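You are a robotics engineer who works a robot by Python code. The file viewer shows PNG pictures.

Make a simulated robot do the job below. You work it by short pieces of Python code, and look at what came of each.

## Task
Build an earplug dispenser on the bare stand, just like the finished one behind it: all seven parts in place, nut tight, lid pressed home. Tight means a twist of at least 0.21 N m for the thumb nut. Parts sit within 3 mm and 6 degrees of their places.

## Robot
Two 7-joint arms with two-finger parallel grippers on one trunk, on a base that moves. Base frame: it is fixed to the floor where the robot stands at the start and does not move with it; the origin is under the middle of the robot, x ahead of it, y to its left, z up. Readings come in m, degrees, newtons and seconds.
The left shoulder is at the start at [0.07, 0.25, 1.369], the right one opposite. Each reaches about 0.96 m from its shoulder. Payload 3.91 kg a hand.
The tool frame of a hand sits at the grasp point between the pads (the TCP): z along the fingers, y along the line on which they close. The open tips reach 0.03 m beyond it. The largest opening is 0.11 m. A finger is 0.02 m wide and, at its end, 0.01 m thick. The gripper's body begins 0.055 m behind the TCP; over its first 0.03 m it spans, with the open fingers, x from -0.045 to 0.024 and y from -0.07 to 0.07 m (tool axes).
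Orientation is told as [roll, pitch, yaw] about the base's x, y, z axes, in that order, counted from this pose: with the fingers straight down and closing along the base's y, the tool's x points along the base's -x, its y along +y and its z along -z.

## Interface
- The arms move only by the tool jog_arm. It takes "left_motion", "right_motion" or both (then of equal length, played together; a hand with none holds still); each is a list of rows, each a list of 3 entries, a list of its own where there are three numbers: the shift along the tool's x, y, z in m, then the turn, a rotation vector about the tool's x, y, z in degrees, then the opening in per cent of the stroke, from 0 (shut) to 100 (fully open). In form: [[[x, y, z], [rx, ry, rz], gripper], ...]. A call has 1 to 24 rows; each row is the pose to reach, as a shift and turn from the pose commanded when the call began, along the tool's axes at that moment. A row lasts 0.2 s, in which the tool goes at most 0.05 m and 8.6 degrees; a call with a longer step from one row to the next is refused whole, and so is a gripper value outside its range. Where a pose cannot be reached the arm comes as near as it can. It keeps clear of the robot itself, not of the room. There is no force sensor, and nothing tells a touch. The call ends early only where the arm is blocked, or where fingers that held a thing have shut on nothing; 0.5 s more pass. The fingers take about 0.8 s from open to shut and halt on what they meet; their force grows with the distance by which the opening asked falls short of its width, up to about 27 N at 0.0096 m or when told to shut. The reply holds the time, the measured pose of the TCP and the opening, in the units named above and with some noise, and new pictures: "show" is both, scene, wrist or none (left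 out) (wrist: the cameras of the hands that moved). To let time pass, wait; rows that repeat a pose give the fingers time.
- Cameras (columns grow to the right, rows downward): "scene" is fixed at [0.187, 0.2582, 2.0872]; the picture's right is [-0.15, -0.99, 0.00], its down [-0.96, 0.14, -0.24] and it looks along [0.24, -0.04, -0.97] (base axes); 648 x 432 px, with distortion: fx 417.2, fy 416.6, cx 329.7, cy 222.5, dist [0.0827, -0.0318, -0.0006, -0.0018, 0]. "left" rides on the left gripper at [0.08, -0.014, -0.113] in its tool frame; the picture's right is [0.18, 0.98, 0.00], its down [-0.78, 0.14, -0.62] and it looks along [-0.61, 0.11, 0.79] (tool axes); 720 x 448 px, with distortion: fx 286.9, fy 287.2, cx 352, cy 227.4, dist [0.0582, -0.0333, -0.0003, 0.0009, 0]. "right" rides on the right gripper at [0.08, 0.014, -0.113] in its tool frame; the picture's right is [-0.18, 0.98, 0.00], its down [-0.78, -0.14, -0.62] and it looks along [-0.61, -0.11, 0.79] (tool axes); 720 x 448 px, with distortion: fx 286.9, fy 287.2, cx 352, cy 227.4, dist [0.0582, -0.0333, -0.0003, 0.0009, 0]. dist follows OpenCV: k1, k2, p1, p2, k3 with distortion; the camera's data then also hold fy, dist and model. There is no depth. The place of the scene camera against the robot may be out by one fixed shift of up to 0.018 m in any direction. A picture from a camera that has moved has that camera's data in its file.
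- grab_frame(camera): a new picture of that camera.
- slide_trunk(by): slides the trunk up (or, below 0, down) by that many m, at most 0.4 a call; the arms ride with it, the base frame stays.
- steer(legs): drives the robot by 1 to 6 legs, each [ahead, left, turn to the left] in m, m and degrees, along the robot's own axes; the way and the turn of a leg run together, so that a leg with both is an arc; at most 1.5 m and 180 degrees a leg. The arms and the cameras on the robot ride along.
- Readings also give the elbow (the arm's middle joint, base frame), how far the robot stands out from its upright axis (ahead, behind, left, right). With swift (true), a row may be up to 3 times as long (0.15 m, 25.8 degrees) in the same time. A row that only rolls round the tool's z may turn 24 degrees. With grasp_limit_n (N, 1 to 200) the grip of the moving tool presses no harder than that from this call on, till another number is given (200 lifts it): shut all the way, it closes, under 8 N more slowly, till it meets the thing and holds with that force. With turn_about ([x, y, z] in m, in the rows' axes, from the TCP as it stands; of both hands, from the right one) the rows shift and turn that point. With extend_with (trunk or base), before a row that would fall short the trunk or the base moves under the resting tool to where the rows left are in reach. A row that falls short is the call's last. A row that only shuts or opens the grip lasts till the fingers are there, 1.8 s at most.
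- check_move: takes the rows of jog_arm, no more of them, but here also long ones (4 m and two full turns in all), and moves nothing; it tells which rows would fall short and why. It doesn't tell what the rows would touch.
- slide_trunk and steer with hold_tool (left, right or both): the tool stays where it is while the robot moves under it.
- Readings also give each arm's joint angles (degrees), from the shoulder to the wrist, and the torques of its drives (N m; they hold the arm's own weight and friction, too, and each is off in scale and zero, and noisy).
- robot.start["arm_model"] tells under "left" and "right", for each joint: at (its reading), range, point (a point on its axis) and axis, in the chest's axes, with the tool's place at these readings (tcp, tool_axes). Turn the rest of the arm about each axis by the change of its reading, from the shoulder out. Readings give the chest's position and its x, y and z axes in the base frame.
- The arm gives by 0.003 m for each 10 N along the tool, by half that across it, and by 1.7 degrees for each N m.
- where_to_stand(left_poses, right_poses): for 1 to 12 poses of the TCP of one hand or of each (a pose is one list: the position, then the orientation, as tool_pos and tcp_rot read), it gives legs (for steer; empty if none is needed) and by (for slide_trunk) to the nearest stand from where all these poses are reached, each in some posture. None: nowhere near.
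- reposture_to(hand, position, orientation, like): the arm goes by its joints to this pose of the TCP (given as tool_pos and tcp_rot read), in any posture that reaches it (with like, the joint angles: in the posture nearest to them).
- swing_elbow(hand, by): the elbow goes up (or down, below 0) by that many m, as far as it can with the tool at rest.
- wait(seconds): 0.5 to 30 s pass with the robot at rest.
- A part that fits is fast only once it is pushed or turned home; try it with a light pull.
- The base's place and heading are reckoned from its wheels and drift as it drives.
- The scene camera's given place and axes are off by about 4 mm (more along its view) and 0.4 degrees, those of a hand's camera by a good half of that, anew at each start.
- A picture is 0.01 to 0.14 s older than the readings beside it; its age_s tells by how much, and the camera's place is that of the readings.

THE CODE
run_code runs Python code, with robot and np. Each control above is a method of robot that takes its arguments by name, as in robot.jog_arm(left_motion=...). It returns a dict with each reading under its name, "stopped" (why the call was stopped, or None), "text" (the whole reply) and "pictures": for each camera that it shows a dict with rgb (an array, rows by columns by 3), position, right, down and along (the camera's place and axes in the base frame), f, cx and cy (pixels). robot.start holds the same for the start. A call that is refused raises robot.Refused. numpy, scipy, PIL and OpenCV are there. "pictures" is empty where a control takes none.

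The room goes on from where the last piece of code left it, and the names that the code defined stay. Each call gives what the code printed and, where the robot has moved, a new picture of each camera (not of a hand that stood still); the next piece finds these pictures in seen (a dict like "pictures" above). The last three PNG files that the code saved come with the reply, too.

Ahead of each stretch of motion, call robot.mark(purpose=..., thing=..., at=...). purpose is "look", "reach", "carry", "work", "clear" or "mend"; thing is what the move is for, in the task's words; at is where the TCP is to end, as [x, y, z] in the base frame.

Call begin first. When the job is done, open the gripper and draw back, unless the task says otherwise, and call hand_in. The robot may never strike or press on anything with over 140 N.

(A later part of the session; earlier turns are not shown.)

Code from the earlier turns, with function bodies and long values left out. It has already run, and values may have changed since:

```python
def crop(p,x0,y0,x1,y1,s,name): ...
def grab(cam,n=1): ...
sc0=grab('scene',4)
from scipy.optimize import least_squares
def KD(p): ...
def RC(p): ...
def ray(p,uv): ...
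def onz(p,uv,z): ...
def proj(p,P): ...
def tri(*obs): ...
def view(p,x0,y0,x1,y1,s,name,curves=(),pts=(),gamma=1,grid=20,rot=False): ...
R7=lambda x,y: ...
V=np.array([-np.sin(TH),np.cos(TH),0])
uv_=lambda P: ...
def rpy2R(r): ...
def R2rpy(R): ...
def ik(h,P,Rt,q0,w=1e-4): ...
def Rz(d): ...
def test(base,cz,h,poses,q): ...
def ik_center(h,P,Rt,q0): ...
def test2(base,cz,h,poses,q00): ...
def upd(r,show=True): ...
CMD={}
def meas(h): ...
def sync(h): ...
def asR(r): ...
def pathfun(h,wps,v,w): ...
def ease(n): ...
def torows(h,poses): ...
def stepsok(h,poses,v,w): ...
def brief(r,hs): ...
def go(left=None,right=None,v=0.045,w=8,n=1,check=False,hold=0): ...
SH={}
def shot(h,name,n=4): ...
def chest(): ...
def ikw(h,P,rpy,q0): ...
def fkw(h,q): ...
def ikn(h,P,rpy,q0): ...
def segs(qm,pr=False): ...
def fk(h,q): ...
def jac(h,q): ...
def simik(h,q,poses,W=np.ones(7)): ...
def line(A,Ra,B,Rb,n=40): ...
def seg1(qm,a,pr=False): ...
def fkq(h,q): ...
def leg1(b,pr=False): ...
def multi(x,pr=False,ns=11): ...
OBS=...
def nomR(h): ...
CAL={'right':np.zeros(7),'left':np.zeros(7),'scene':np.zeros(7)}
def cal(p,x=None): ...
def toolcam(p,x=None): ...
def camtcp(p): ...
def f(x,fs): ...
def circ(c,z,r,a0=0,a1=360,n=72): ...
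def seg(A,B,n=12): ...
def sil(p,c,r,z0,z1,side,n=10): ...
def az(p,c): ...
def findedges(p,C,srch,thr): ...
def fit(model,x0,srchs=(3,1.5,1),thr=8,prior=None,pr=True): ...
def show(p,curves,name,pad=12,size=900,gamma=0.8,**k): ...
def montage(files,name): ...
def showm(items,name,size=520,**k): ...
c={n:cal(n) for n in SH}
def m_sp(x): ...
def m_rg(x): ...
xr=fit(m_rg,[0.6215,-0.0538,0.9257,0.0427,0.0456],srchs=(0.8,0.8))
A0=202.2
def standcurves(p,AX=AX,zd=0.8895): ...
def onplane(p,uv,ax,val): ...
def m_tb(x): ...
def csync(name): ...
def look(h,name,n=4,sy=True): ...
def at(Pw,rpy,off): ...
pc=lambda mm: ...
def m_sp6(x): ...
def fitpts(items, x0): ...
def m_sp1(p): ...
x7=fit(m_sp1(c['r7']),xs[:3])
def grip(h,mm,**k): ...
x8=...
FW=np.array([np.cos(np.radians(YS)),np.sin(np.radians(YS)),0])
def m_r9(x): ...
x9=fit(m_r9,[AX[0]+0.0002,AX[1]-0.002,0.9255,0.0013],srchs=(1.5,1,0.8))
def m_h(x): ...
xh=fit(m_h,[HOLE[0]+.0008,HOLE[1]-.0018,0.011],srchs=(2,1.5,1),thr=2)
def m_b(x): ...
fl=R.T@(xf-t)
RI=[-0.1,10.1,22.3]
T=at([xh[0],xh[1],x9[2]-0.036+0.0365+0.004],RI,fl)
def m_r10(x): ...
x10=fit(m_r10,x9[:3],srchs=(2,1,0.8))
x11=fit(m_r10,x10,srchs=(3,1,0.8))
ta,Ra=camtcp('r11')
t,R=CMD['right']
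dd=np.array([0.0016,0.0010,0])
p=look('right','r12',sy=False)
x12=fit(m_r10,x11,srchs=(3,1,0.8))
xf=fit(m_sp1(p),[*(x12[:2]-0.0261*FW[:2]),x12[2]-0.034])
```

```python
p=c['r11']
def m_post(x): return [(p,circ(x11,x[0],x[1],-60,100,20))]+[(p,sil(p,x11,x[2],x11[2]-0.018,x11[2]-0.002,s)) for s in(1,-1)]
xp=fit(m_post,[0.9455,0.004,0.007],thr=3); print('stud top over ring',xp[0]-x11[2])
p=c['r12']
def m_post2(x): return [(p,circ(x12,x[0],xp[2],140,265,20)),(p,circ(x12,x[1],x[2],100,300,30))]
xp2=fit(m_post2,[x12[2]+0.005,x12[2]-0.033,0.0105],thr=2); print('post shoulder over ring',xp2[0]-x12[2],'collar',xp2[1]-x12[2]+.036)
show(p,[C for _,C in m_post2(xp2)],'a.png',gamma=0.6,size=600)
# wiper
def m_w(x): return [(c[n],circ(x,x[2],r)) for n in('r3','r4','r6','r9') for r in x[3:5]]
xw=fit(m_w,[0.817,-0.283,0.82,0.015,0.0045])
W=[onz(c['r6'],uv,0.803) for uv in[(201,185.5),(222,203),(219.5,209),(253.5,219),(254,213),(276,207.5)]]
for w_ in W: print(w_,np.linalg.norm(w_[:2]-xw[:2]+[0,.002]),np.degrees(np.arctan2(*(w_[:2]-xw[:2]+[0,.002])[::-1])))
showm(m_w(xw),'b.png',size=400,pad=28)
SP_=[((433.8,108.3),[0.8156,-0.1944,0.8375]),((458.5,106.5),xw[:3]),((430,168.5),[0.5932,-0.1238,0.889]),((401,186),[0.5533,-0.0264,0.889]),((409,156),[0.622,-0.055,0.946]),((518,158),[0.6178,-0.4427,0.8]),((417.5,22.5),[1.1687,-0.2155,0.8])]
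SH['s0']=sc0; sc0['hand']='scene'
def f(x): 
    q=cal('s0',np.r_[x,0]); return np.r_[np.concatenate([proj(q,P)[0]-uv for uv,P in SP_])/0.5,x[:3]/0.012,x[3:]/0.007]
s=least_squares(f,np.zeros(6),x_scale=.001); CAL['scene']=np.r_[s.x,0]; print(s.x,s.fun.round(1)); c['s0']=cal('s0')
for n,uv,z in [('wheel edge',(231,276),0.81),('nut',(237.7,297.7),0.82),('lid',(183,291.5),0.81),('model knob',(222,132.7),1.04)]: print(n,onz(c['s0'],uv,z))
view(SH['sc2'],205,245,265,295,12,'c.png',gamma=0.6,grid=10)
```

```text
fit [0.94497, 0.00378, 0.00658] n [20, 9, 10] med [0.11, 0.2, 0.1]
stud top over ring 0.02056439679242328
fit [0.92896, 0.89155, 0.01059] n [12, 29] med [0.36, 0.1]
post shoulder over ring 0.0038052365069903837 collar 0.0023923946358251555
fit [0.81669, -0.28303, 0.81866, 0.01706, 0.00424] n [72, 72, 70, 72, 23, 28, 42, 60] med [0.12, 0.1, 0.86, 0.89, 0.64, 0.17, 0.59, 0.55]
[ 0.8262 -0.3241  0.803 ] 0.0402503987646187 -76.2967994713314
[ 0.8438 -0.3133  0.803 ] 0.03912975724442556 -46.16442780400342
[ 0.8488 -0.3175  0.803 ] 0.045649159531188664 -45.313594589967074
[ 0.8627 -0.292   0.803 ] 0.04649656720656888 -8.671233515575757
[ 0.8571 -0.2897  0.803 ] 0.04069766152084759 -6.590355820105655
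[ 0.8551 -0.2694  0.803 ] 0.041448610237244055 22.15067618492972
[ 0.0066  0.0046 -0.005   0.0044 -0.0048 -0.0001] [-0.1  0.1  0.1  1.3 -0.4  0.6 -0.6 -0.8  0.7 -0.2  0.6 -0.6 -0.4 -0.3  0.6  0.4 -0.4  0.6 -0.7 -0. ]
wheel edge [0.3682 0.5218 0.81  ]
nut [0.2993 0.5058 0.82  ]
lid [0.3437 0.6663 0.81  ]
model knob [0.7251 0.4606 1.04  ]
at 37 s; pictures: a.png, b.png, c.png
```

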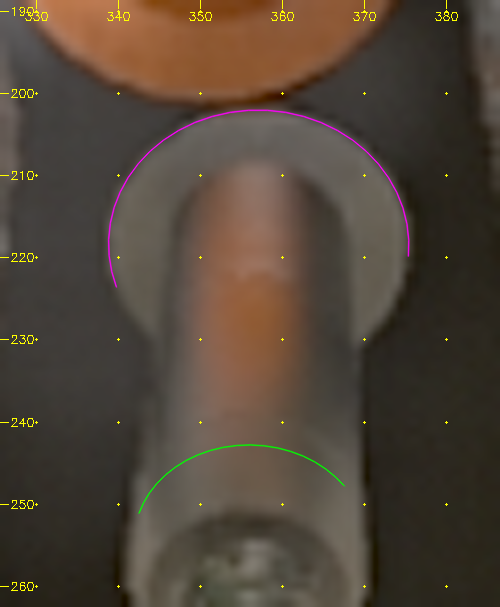

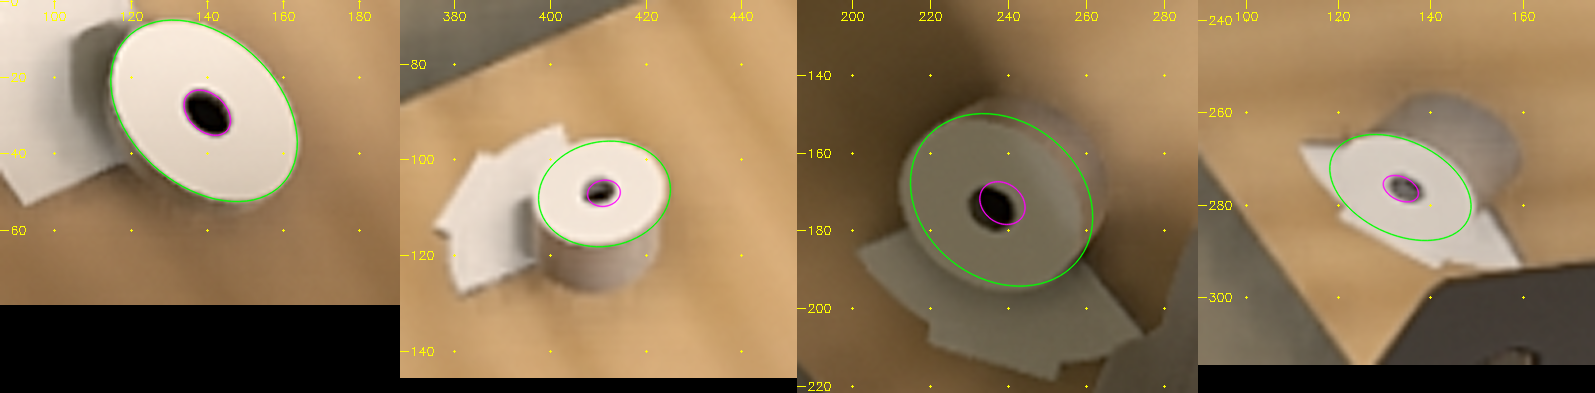

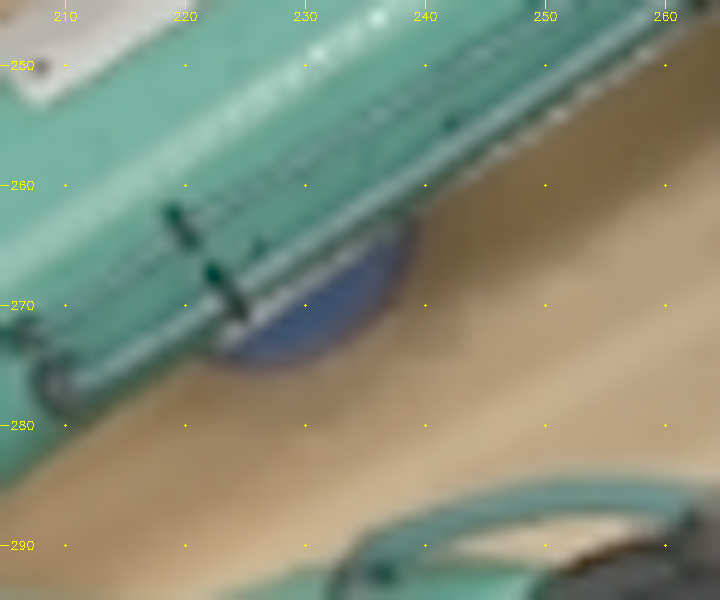

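```python
WH=onz(c['s0'],(226,262),0.83); print(WH)
t,R=CMD['right']; CMD['left']=camtcp('l2')
robot.mark(purpose='clear',thing='spout',at=(t+[0.003,0.001,0.06]).tolist())
go(right=[(t+[0.003,0.001,0.065],R)],v=0.03)
p=look('right','r13')
robot.mark(purpose='reach',thing='wheel',at=[WH[0],WH[1],0.85])
go(right=[([0.73,-0.21,0.985],[0,3,35],pc(50)),([0.8167,-0.283,0.885],[0,0,45],pc(50))],left=[([WH[0],WH[1],0.93],[0,0,30],100)])
look('right','r14'); look('left','l3')
view(c['r13'],270,90,440,260,6,'a.png',gamma=0.6,grid=10)
view(c['l3'],240,80,460,260,5.5,'b.png',gamma=0.7,grid=10)
```

```text
[0.4096 0.5287 0.83  ]
t 38.0 stopped: None
  right [ 0.6125 -0.0606  0.9857] [-0.1, 10.1, 22.2] gap 0.0311 meas-cmd mm [-0.8 -0.2 -0.8] 
    q [51.1, 35.6, -69.9, 104.8, 65.6, -100.8, 41.3] tq [21.09, 3.05, 9.86, 5.19, 0.25, -0.26, -0.01] elbow uv [ 0.278 -0.515  1.163]
  chest [0.1222, 0.0974, 1.3691] {"right joints allow a turn about the tool's z of": [140.0, -220.0]}
r13 actual-cmd mm [-2.35 -0.69 -0.37] deg [-0.29  0.21  0.1 ] at [ 0.611  -0.0611  0.9861] [-0.09 10.08 22.19]
t 41.1 stopped: None
  left [0.4119 0.5287 0.9297] [-0.2, -0.2, 29.7] gap 0.1104 meas-cmd mm [ 2.3  0.  -0.3] 
    q [6.5, 87.8, -54.3, 127.6, 53.9, -55.3, 80.2] tq [5.43, 17.91, 2.81, 5.12, 0.12, 0.14, -0.29] elbow uv [0.475 0.613 1.339]
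  right [ 0.8197 -0.2779  0.8839] [0.1, 0.0, 45.2] gap 0.0487 meas-cmd mm [ 3.   5.1 -1.1] 
    q [55.6, 34.8, -68.4, 53.8, 67.0, -74.2, -28.4] tq [24.78, 6.87, 8.16, 3.52, 0.11, -0.18, -0.01] elbow uv [ 0.297 -0.516  1.187]
  chest [0.1222, 0.0976, 1.3696] {"left joints allow a turn about the tool's z of": [250.0, -90.0], "right joints allow a turn about the tool's z of": [210.0, -140.0]}
r14 actual-cmd mm [1.79 4.6  0.23] deg [0.12 0.06 0.28] at [ 0.8185 -0.2784  0.8852] [ 0.13 -0.05 45.28]
l3 actual-cmd mm [0.84 0.17 1.45] deg [-0.11 -0.41 -0.15] at [0.4104 0.5288 0.9314] [-0.3  -0.3  29.85]
at 41 s; pictures: scene, right, left, a.png, b.png
```

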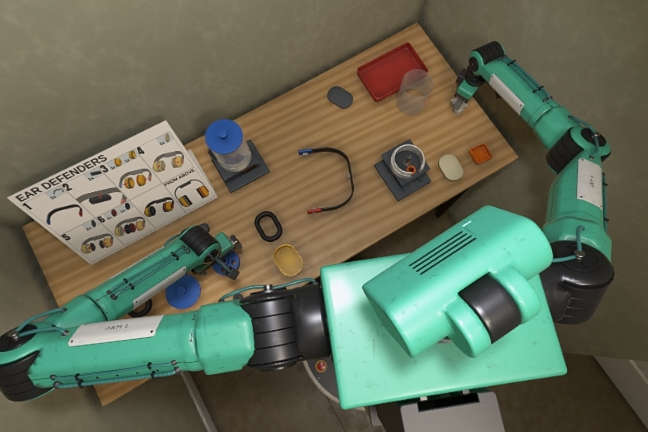

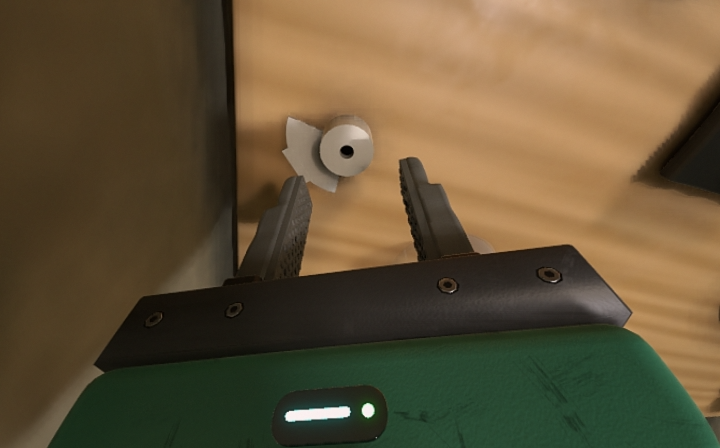

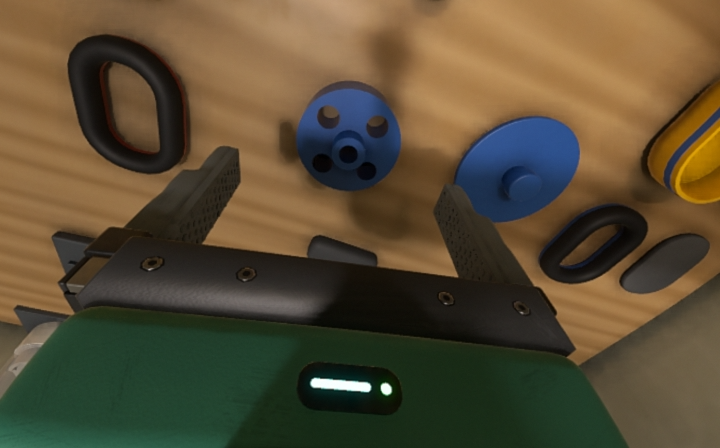

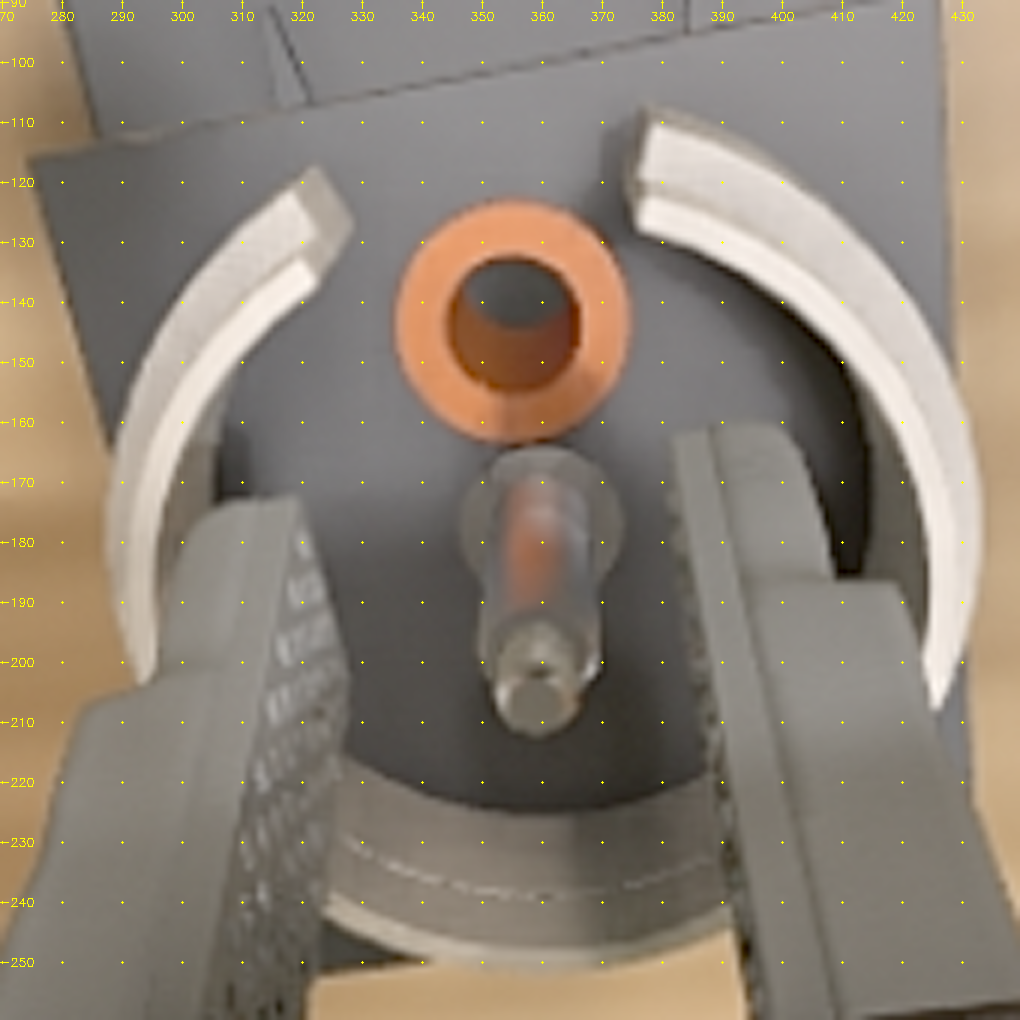

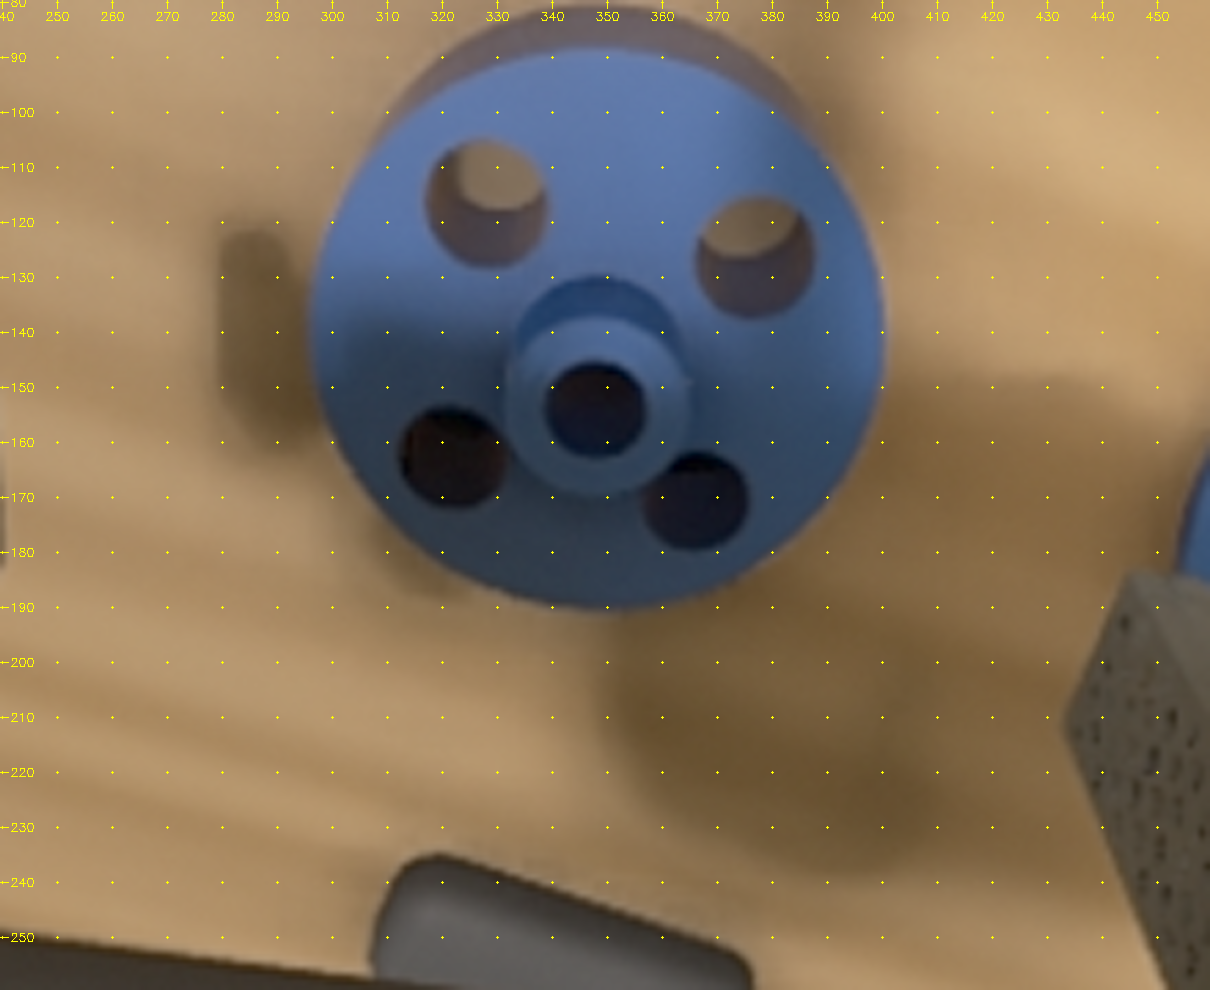

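```python
fs=[]
GF={'r':[(153.7,319),(234,310),(448,285.5),(549,274.5),(368,409.5),(248.3,184.3),(260.8,213),(461.5,148.5),(459.3,183)],'l':[(152,263.5),(246,273.7),(446.3,298.7),(521.3,308),(386,389),(238,148.5),(240.5,182),(445,183.5),(433,211.5)]}
for k,n in(('r','r2'),('l','l3')):
    fs=[]
    for i,uv in enumerate(GF[k]):
        view(SH[n],uv[0]-14,uv[1]-14,uv[0]+15,uv[1]+15,6,f'_m{i}.bmp',pts=[uv],gamma=0.6,grid=0); fs.append(f'_m{i}.bmp')
    montage(fs,k+'.png')
view(c['l3'],0,200,140,400,5,'c.png',gamma=0.7,grid=10)
```

```text
at 41 s; pictures: r.png, l.png, c.png
```

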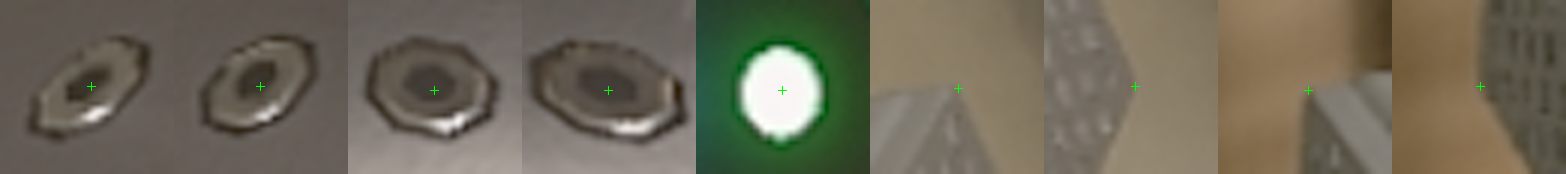

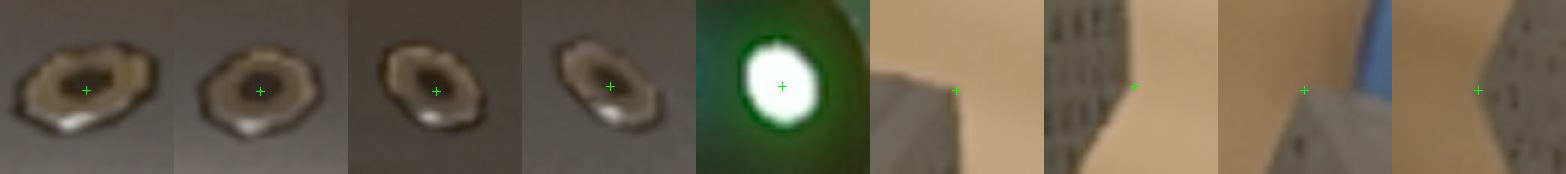

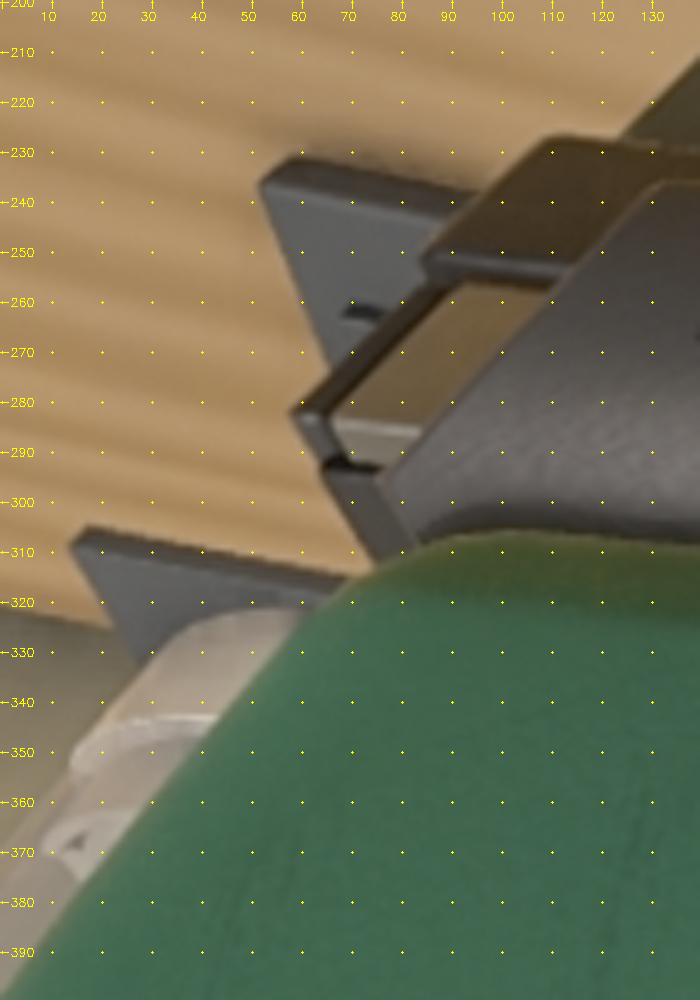

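```python
GF={'r':[(153.5,319.3),(233.7,309.6),(447.7,285),(549,274.3),(367.9,409.7),(248.0,184.2),(260.8,213),(461.5,148.5),(459.3,183.2)],'l':[(152,263.2),(246.1,273.5),(445.7,298.1),(521.3,307.7),(386,388.4),(238,148.6),(240.7,182),(445,183.4),(433,211.3)]}
O={k:dict(v) for k,v in OBS.items()}; del O['baseFR']['r4']; del O['tblBR']
for n,x in(('r7',x7),('r8',x8)): O['spout'][n]=tuple(proj(c[n],x[:3])[0])
O['ring']={}
for n in('r1','r2','r3'): O['ring'][n]=tuple(proj(c[n],fit(lambda x:[(c[n],circ(x,x[2],r,-128,172)) for r in(.0427,.0458)],xr[:3],srchs=(.8,.8),pr=False))[0])
for n,x in(('r9',x9),('r10',x10),('r11',x11),('r12',x12)): O['ring'][n]=tuple(proj(c[n],x[:3])[0])
for n in('r9','r14','r13'): O['cover'][n]=tuple(proj(c[n],fit(lambda x:[(c[n],circ(x,xw[2],r)) for r in(.017,.0043)],xw[:2],pr=False).tolist()+[xw[2]])[0])
O['cover']['r7']=(344.5,264.5)
O['deckFR'].update(r9=(265.7,127),r13=(274,116.5)); O['deckFL'].update(r9=(424.3,97.5))
O.update(mA={'l0':(439.5,129.5),'l2':(263,90.5),'l3':(51.5,236.5)},mB={'l0':(554,107.5),'l2':(421,129.5)},dA={'l0':(475,158.5),'l1':(429.5,16),'l2':(275,186.5),'l3':(13.5,308.5)},
 dB={'l0':(585,138.5),'l2':(403.5,210.5)},mC={'l1':(404.3,123),'l2':(271,152.5)},knob={'l0':(604,286),'l1':(592,116.5)},dBR={'l0':(35,85),'r3':(331.5,223.5)})
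names=list(O); shots=sorted({n for o in O.values() for n in o})
def f(x,fs):
    cc={'right':x[:7],'left':x[7:14]}; g=x[14:24]; N=x[24:24+6*len(shots)].reshape(-1,6); X=x[24+6*len(shots):].reshape(-1,3); out=[]
    cams={n:cal(n,cc[SH[n]['hand']]+np.r_[N[i],0]) for i,n in enumerate(shots)}
    for i,k in enumerate(names):
        for n,uv in O[k].items(): out.append((proj(cams[n],X[i])[0]-uv)/0.5)
    GP=[[g[0],-g[1],g[3]],[g[0],-g[2],g[3]],[g[0],g[2],g[3]],[g[0],g[1],g[3]],g[4:7],[g[7],-g[8],g[9]],[-g[7],-g[8],g[9]],[g[7],g[8],g[9]],[-g[7],g[8],g[9]]]
    for k,n,h in(('r','r2','right'),('l','l3','left')): out.append((proj(toolcam(n,cc[h]),GP)-GF[k]).ravel()/0.4); out.append(cc[h]/[.003,.003,.006,.005,.005,.005,fs])
    for i,n in enumerate(shots): out.append(N[i]/np.array([.0007]*3+[.002]*3)/(3 if n=='l0' else 1))
    out.append([(g[7]-.01)/.001,(g[8]-.0551)/.0005,(g[9]-.03)/.002])
    return np.concatenate(out)
x0=np.r_[CAL['right'],np.zeros(7),.025,.045,.025,-.06,.025,.012,-.09,.01,.055,.03,np.zeros(6*len(shots)),np.concatenate([tri(*[(cal(n),uv) for n,uv in O[k].items()])[0] for k in names])]
SOL={}
for fs in (0.01,1e-5):
    s=least_squares(f,x0,args=(fs,),x_scale=0.001,loss='soft_l1',f_scale=2,max_nfev=25); sd=np.sqrt(np.diag(np.linalg.inv(s.jac.T@s.jac))); SOL[fs]=s
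    print(s.cost*2,len(s.fun)-len(x0),'\n',s.x[:7],sd[:7],'\n',s.x[7:14],sd[7:14],'\n',s.x[14:24])
    print({k:v.round(4).tolist() for k,v in zip(names,s.x[24+6*len(shots):].reshape(-1,3))})
```

```text
86.2808161161204 97 
 [-0.0008 -0.0006  0.0082  0.0024 -0.0012  0.0019 -0.0028] [0.0003 0.0006 0.0012 0.002  0.0015 0.0009 0.0041] 
 [ 0.0047  0.0011  0.0032 -0.0003 -0.0015  0.0008 -0.0037] [0.0003 0.0006 0.0013 0.0023 0.0017 0.0011 0.0048] 
 [ 0.0239  0.0456  0.025  -0.0643  0.0256  0.0065 -0.0882  0.0097  0.056   0.03  ]
{'spout': [0.816, -0.1952, 0.8365], 'cover': [0.818, -0.2839, 0.8191], 'deckFR': [0.5939, -0.1238, 0.8896], 'deckFL': [0.5544, -0.0271, 0.8909], 'baseFR': [0.5774, -0.1412, 0.811], 'stud': [0.6228, -0.0552, 0.9469], 'gapR': [0.5914, -0.0865, 0.9263], 'gapL': [0.5787, -0.0551, 0.9257], 'hole': [0.5973, -0.0639, 0.8894], 'tblFR': [0.6182, -0.444, 0.796], 'ring': [0.6225, -0.0556, 0.926], 'mA': [0.6943, 0.3689, 0.8132], 'mB': [0.6427, 0.5047, 0.8116], 'dA': [0.6964, 0.3929, 0.8904], 'dB': [0.6546, 0.5033, 0.8899], 'mC': [0.8112, 0.4162, 0.8139], 'knob': [0.7227, 0.4558, 1.0525], 'dBR': [0.7004, -0.0791, 0.8887]}
86.9062894119378 97 
 [-0.0008 -0.0006  0.0075  0.0023 -0.0012  0.002  -0.    ] [0.0003 0.0006 0.0008 0.002  0.0015 0.0009 0.    ] 
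 [ 0.0048  0.0012  0.0024 -0.0005 -0.0015  0.0008 -0.    ] [0.0003 0.0006 0.0008 0.0023 0.0017 0.0011 0.    ] 
 [ 0.024   0.0458  0.0251 -0.0646  0.0257  0.0065 -0.0886  0.0097  0.0561  0.03  ]
{'spout': [0.816, -0.1952, 0.8364], 'cover': [0.818, -0.2839, 0.819], 'deckFR': [0.5939, -0.1238, 0.8896], 'deckFL': [0.5544, -0.0271, 0.8909], 'baseFR': [0.5775, -0.1412, 0.8111], 'stud': [0.6228, -0.0552, 0.9469], 'gapR': [0.5914, -0.0865, 0.9263], 'gapL': [0.5787, -0.0551, 0.9257], 'hole': [0.5973, -0.0639, 0.8894], 'tblFR': [0.6183, -0.4439, 0.7959], 'ring': [0.6226, -0.0556, 0.926], 'mA': [0.6945, 0.3689, 0.813], 'mB': [0.6429, 0.5048, 0.8114], 'dA': [0.6965, 0.3929, 0.8903], 'dB': [0.6546, 0.5034, 0.8899], 'mC': [0.8114, 0.4164, 0.8137], 'knob': [0.7226, 0.4558, 1.0528], 'dBR': [0.7003, -0.079, 0.8886]}
at 41 s; pictures: none, as the robot has not moved
```

```python
s=SOL[1e-5]; CAL['right']=s.x[:7]; CAL['left']=s.x[7:14]; c={n:cal(n) for n in SH}
AX=np.array([0.6226,-0.0556]); ZT=0.8005; ZR=0.926
p=c['l3']
def pol(x,r,a): return np.array(x[:2])+r*np.array([np.cos(np.radians(a)),np.sin(np.radians(a))])
w0=onz(p,(348,154),0.842); print(w0,[ (np.linalg.norm(d[:2]).round(4),np.degrees(np.arctan2(d[1],d[0])).round(1)) for d in [onz(p,uv,0.828)-w0 for uv in[(328,116.7),(377,126.5),(322,163),(366,171)]]])
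def m_wh(x):
    a=az(p,x)
    return [(p,circ(x,x[2],x[3])),(p,circ(x,ZT,x[3],a-40,a+40,25)),(p,circ(x,x[4],x[5],a-70,a+70,25)),(p,circ(x,x[2],x[5],a-50,a+50,20)),(p,circ(x,x[4],x[6]))]+[(p,circ(pol(x,x[7],x[9]*1000+90*k),x[2],x[8],n=30)) for k in range(4)]+[(p,circ(pol(x,x[7],x[9]*1000+90*k),ZT,x[8],a+140,a+220,14)) for k in(1,2)]
d=onz(p,(366,171),0.828)-onz(p,(328,116.7),0.828)
xwh=fit(m_wh,[w0[0],w0[1],0.828,0.041,0.842,0.012,0.007,0.026,0.008,np.degrees(np.arctan2(d[1],d[0]))/1000],thr=2)
showm(m_wh(xwh),'a.png',size=800,gamma=0.7)
def m_mr(x): return [(c[n],circ(x,x[2],0.0428,a0,a1,30)) for n,a0,a1 in(('l0',110,250),('l1',175,255))]+[(c['l2'],circ(x,x[2],0.0428,20,110,30))]
xm=fit(m_mr,[0.7245,0.460,0.926],srchs=(2,1.5,1),thr=3)
for n,uv in(('l0',(532,182)),('l0',(553,196)),('l1',(502,39))):
    d=onz(c[n],uv,0.8925+xwh[2]-ZT)-xm; print(n,np.linalg.norm(d[:2]),np.degrees(np.arctan2(d[1],d[0])))
print('model front',np.degrees(np.arctan2(0.3689-0.5048,0.6945-0.6429)))
showm(m_mr(xm),'b.png',size=500,pad=30)
```

```text
[0.4167 0.536  0.842 ] [(np.float64(0.0266), np.float64(-106.6)), (np.float64(0.0263), np.float64(165.6)), (np.float64(0.0255), np.float64(-16.8)), (np.float64(0.0254), np.float64(74.8))]
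fit [0.41697, 0.53608, 0.82581, 0.04073, 0.84169, 0.01257, 0.00695, 0.02614, 0.00825, 0.07432] n [72, 25, 25, 20, 72, 30, 30, 30, 29, 14, 14] med [0.1, 0.1, 0.11, 0.09, 0.1, 0.11, 0.08, 0.09, 0.1, 0.1, 0.19]
fit [0.7263, 0.46064, 0.92705] n [28, 22, 20] med [0.13, 0.43, 0.08]
l0 0.02480421087734321 -161.12208901000022
l0 0.027940199429295175 112.60690455127818
l1 0.026799001916706474 -163.19992639333495
model front -69.20868357818466
at 41 s; pictures: a.png, b.png
```

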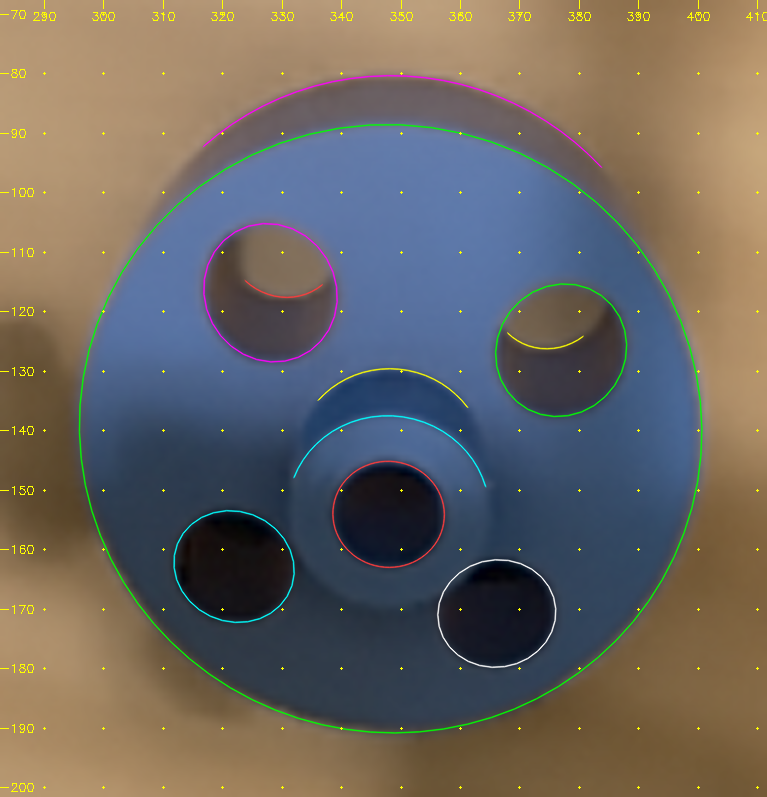

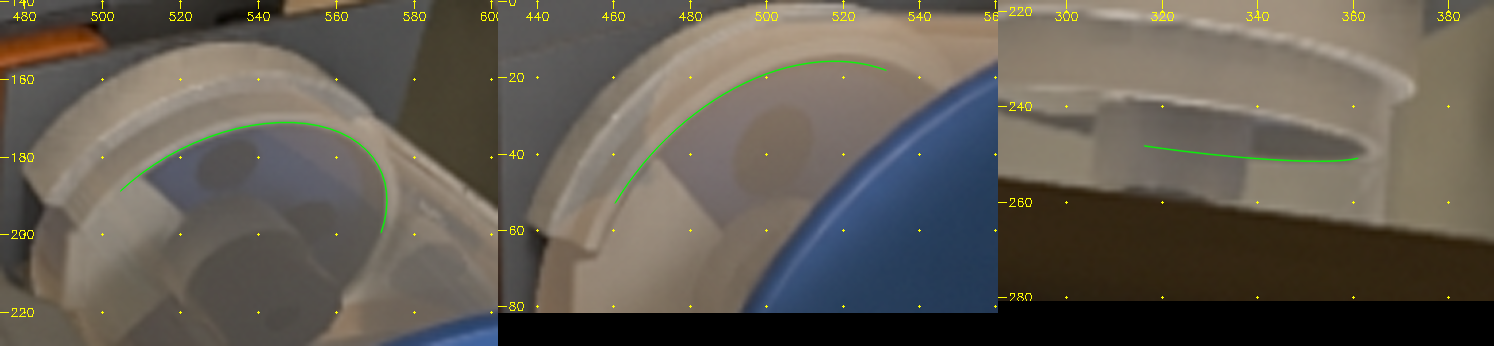

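```python
CMD['left']=camtcp('l3')
robot.mark(purpose='reach',thing='wheel',at=[xwh[0],xwh[1],0.858])
go(left=[([xwh[0],xwh[1],0.877],[0,0,30],pc(42))],v=0.02,n=4)
p=look('left','l4')
def m_wh2(x):
    o=[]
    for n,k0 in(('l3',0),('l4',10)):
        q=c[n]; cx=x[k0:k0+2]; a=az(q,cx)
        o+=[(q,circ(cx,x[2],x[3],a-85,a+85)),(q,circ(cx,x[12],x[3],a-35,a+35,25)),(q,circ(cx,x[4],x[5],a-70,a+70,25)),(q,circ(cx,x[2],x[5],a-50,a+50,20)),(q,circ(cx,x[4],x[6]))]+[(q,circ(pol(cx,x[7],x[9]*1000+90*k),x[2],x[8],n=30)) for k in (range(4) if n=='l3' else (1,2))]
    return o
xw2=fit(m_wh2,np.r_[xwh,xwh[:2],ZT],srchs=(4,2,1),thr=2); showm(m_wh2(xw2),'a.png',size=650,gamma=0.7)
```

```text
t 42.3 stopped: None
  left [0.4188 0.5352 0.8762] [0.5, 0.0, 29.7] gap 0.042 meas-cmd mm [ 1.8 -0.9 -0.8] 
    q [5.4, 80.9, -55.4, 119.7, 51.0, -55.0, 77.5] tq [5.64, 16.49, 3.63, 6.05, 0.13, 0.15, -0.29] elbow uv [0.476 0.608 1.291]
  chest [0.1222, 0.0976, 1.3696] {"left joints allow a turn about the tool's z of": [250.0, -180.0]}
l4 actual-cmd mm [ 1.83 -0.57 -0.78] deg [ 0.25  0.28 -0.08] at [0.4188 0.5355 0.8762] [ 0.36  0.12 29.92]
fit [0.41795, 0.53683, 0.82285, 0.0413, 0.83887, 0.01273, 0.00709, 0.02652, 0.0084, 0.07435, 0.41853, 0.53629, 0.79674] n [72, 25, 25, 20, 72, 30, 30, 30, 29, 72, 25, 24, 20, 72, 30, 30] med [0.1, 0.1, 0.11, 0.1, 0.1, 0.11, 0.1, 0.05, 0.11, 0.1, 0.1, 0.1, 0.1, 0.1, 0.1, 0.1]
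at 42 s; pictures: scene, left, a.png
```

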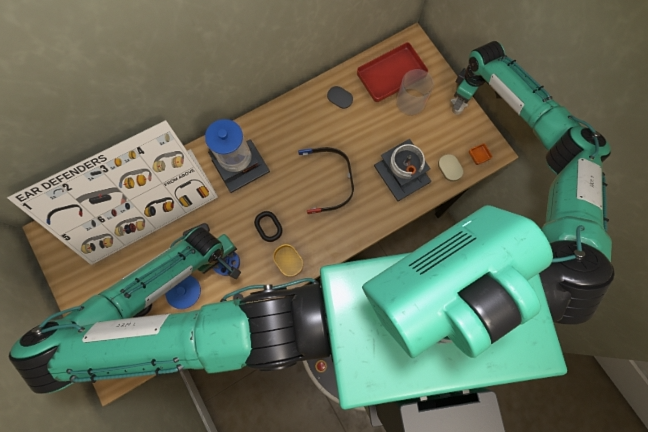

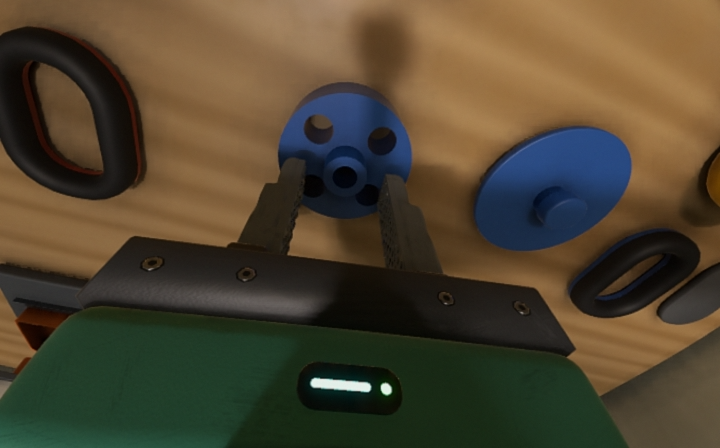

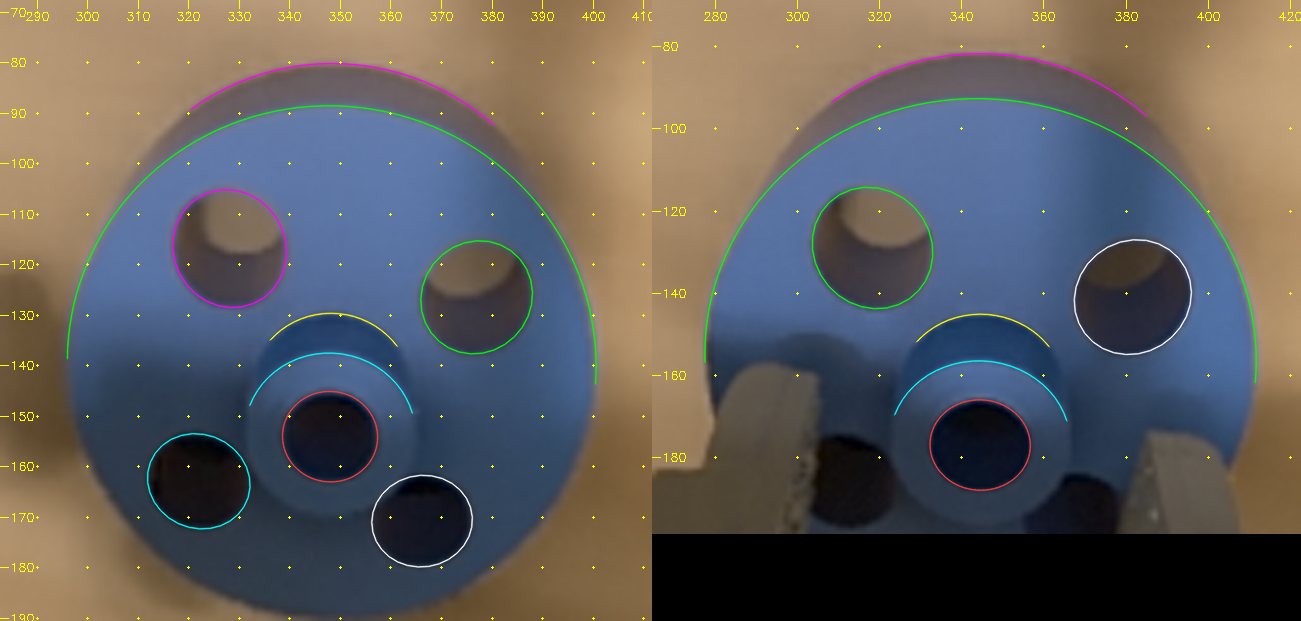

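```python
k=0.0409/xw2[3]; WR,WHB,WBO,WPR,WPK=0.0409,xw2[5]*k,xw2[6]*k,xw2[7]*k,xw2[8]*k; WT=(xw2[2]-xw2[12])*k; WHH=(xw2[4]-xw2[2])*k; print(WHB,WBO,WPR,WPK,WT,WHH)
def m_wheel(q,ks=(1,2)):
    def m(x):
        a=az(q,x)
        return [(q,circ(x,x[2],WR,a-75,a+75)),(q,circ(x,x[2]+WHH,WHB,a-60,a+60,25)),(q,circ(x,x[2]+WHH,WBO))]+[(q,circ(pol(x,WPR,x[3]*1000+90*k),x[2],WPK,n=30)) for k in ks]
    return m
x=fit(m_wheel(p),[xw2[10],xw2[11],0.824,0.0743],thr=2)
go(left=[([x[0],x[1],x[2]+0.033],[0,0,30])],v=0.012)
grip('left',0,grasp_limit_n=25)
p=look('left','l5')
x=fit(m_wheel(p),x,thr=2); t,R=CMD['left']; win=R.T@(x[:3]-t); Rw=R.copy(); print('in tool',win)
showm(m_wheel(p)(x),'a.png',size=650,gamma=0.7,pad=30)
```

```text
0.01261007945815238 0.007018642613883177 0.026268272750972727 0.00831685214662735 0.025856897132045795 0.015872801626723564
fit [0.41791, 0.53582, 0.82445, 0.07445] n [72, 24, 72, 30, 30] med [0.1, 0.1, 0.1, 0.1, 0.1]
t 43.1 stopped: None
  left [0.4176 0.5366 0.8572] [0.0, 0.0, 30.2] gap 0.042 meas-cmd mm [-0.3  0.8 -0.3] 
    q [4.5, 79.0, -56.0, 117.3, 49.5, -53.2, 77.5] tq [6.51, 16.76, 3.64, 5.25, 0.15, 0.23, -0.44] elbow uv [0.47  0.604 1.281]
  chest [0.1222, 0.0977, 1.3696] {"left joints allow a turn about the tool's z of": [250.0, -100.0]}
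t 43.9 stopped: None
  left [0.4173 0.5366 0.8575] [0.0, 0.1, 30.2] gap 0.024 meas-cmd mm [-0.6  0.8  0. ] 
    q [4.5, 79.1, -56.0, 117.3, 49.6, -53.3, 77.4] tq [7.03, 17.56, 3.83, 5.57, 0.11, 0.28, -0.37] elbow uv [0.47  0.604 1.281]
  chest [0.1222, 0.0976, 1.3696] {"left joints allow a turn about the tool's z of": [250.0, -100.0]}
l5 actual-cmd mm [-1.29  1.48  0.36] deg [-0.02 -0.02  0.02] at [0.4166 0.5373 0.8578] [-0.03 -0.01 30.02]
fit [0.4173, 0.53753, 0.82579, 0.07423] n [72, 23, 72, 30, 29] med [0.1, 0.1, 0.11, 0.11, 0.11]
in tool [-0.0007 -0.0001  0.032 ]
at 44 s; pictures: scene, left, a.png
```

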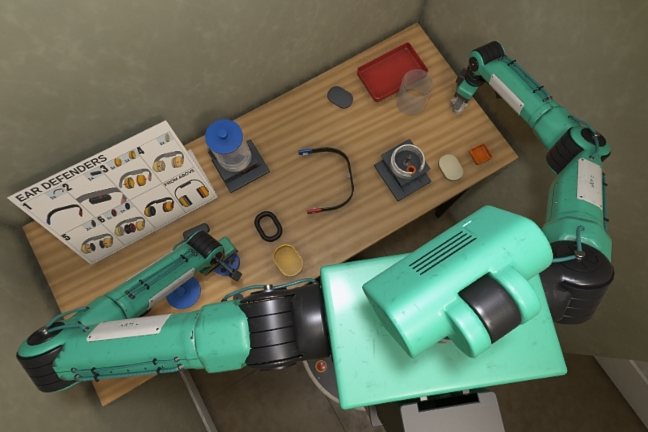

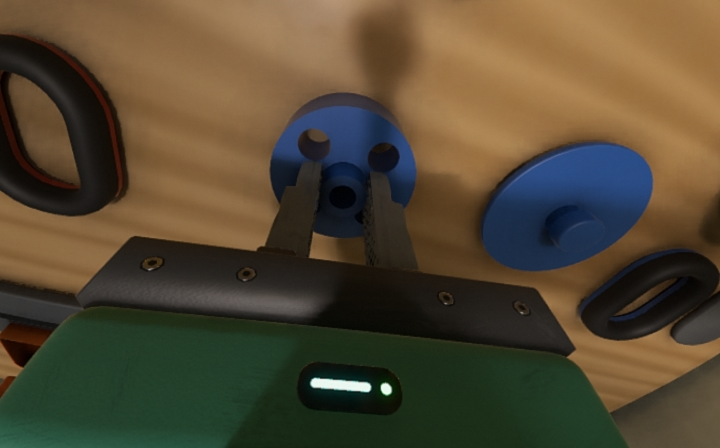

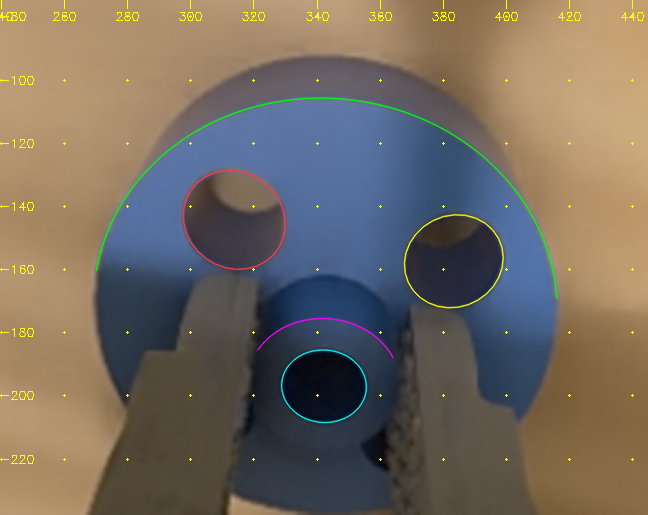

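```python
YW=30.0+22.3-74.3; RW=[0,0,YW]
T=at([*AX,0.947+0.008+WT],RW,win); print(T)
robot.mark(purpose='carry',thing='wheel',at=[T[0],T[1],0.95])
go(left=[(t+[0.004,-0.012,0.05],[0,0,28]),([0.52,0.28,1.0],[0,0,5]),(T+[-0.012,0.045,0.01],[0,0,YW+2]),(T,RW)])
p=look('left','l6')
t,R=CMD['left']
x=fit(m_wheel(p),np.r_[t+R@win,0.0223],thr=2); print('in tool',R.T@(x[:3]-t))
def m_ring(q,arcs):
    return lambda x:[(q,circ(x,x[2],0.0443+s*0.0015,a0,a1,max(6,int(abs(a1-a0)/2)))) for s in(-1,1) for a0,a1 in arcs]
view(p,230,40,460,250,5.5,'a.png',gamma=0.7,grid=10,curves=[circ(AX,ZR,0.0458,A0+23,A0+337),circ(AX,ZR-.0145,0.0508,A0+23,A0+337),circ(AX,ZR-.036,0.0508,A0+23,A0+337)])
```

```text
[ 0.622  -0.0552  1.0129]
t 48.8 stopped: None
  left [ 0.6242 -0.0548  1.0144] [-0.3, 0.0, -21.9] gap 0.024 meas-cmd mm [2.2 0.4 1.5] 
    q [60.0, -3.0, -78.5, 81.6, 58.1, -96.7, 57.6] tq [24.74, -6.5, 6.7, 6.43, 0.21, 0.08, -0.36] elbow uv [0.613 0.077 1.173]
  chest [0.1242, 0.0964, 1.3682] {"left joints allow a turn about the tool's z of": [230.0, -130.0]}
l6 actual-cmd mm [0.27 1.58 2.54] deg [-0.22  0.03  0.17] at [ 0.6223 -0.0536  1.0154] [ -0.22  -0.05 -21.83]
fit [0.62282, -0.05407, 0.98355, 0.02253] n [69, 25, 72, 29, 26] med [0.1, 0.1, 0.15, 0.1, 0.1]
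in tool [-0.0006 -0.0001  0.0319]
at 49 s; pictures: scene, left, a.png
```

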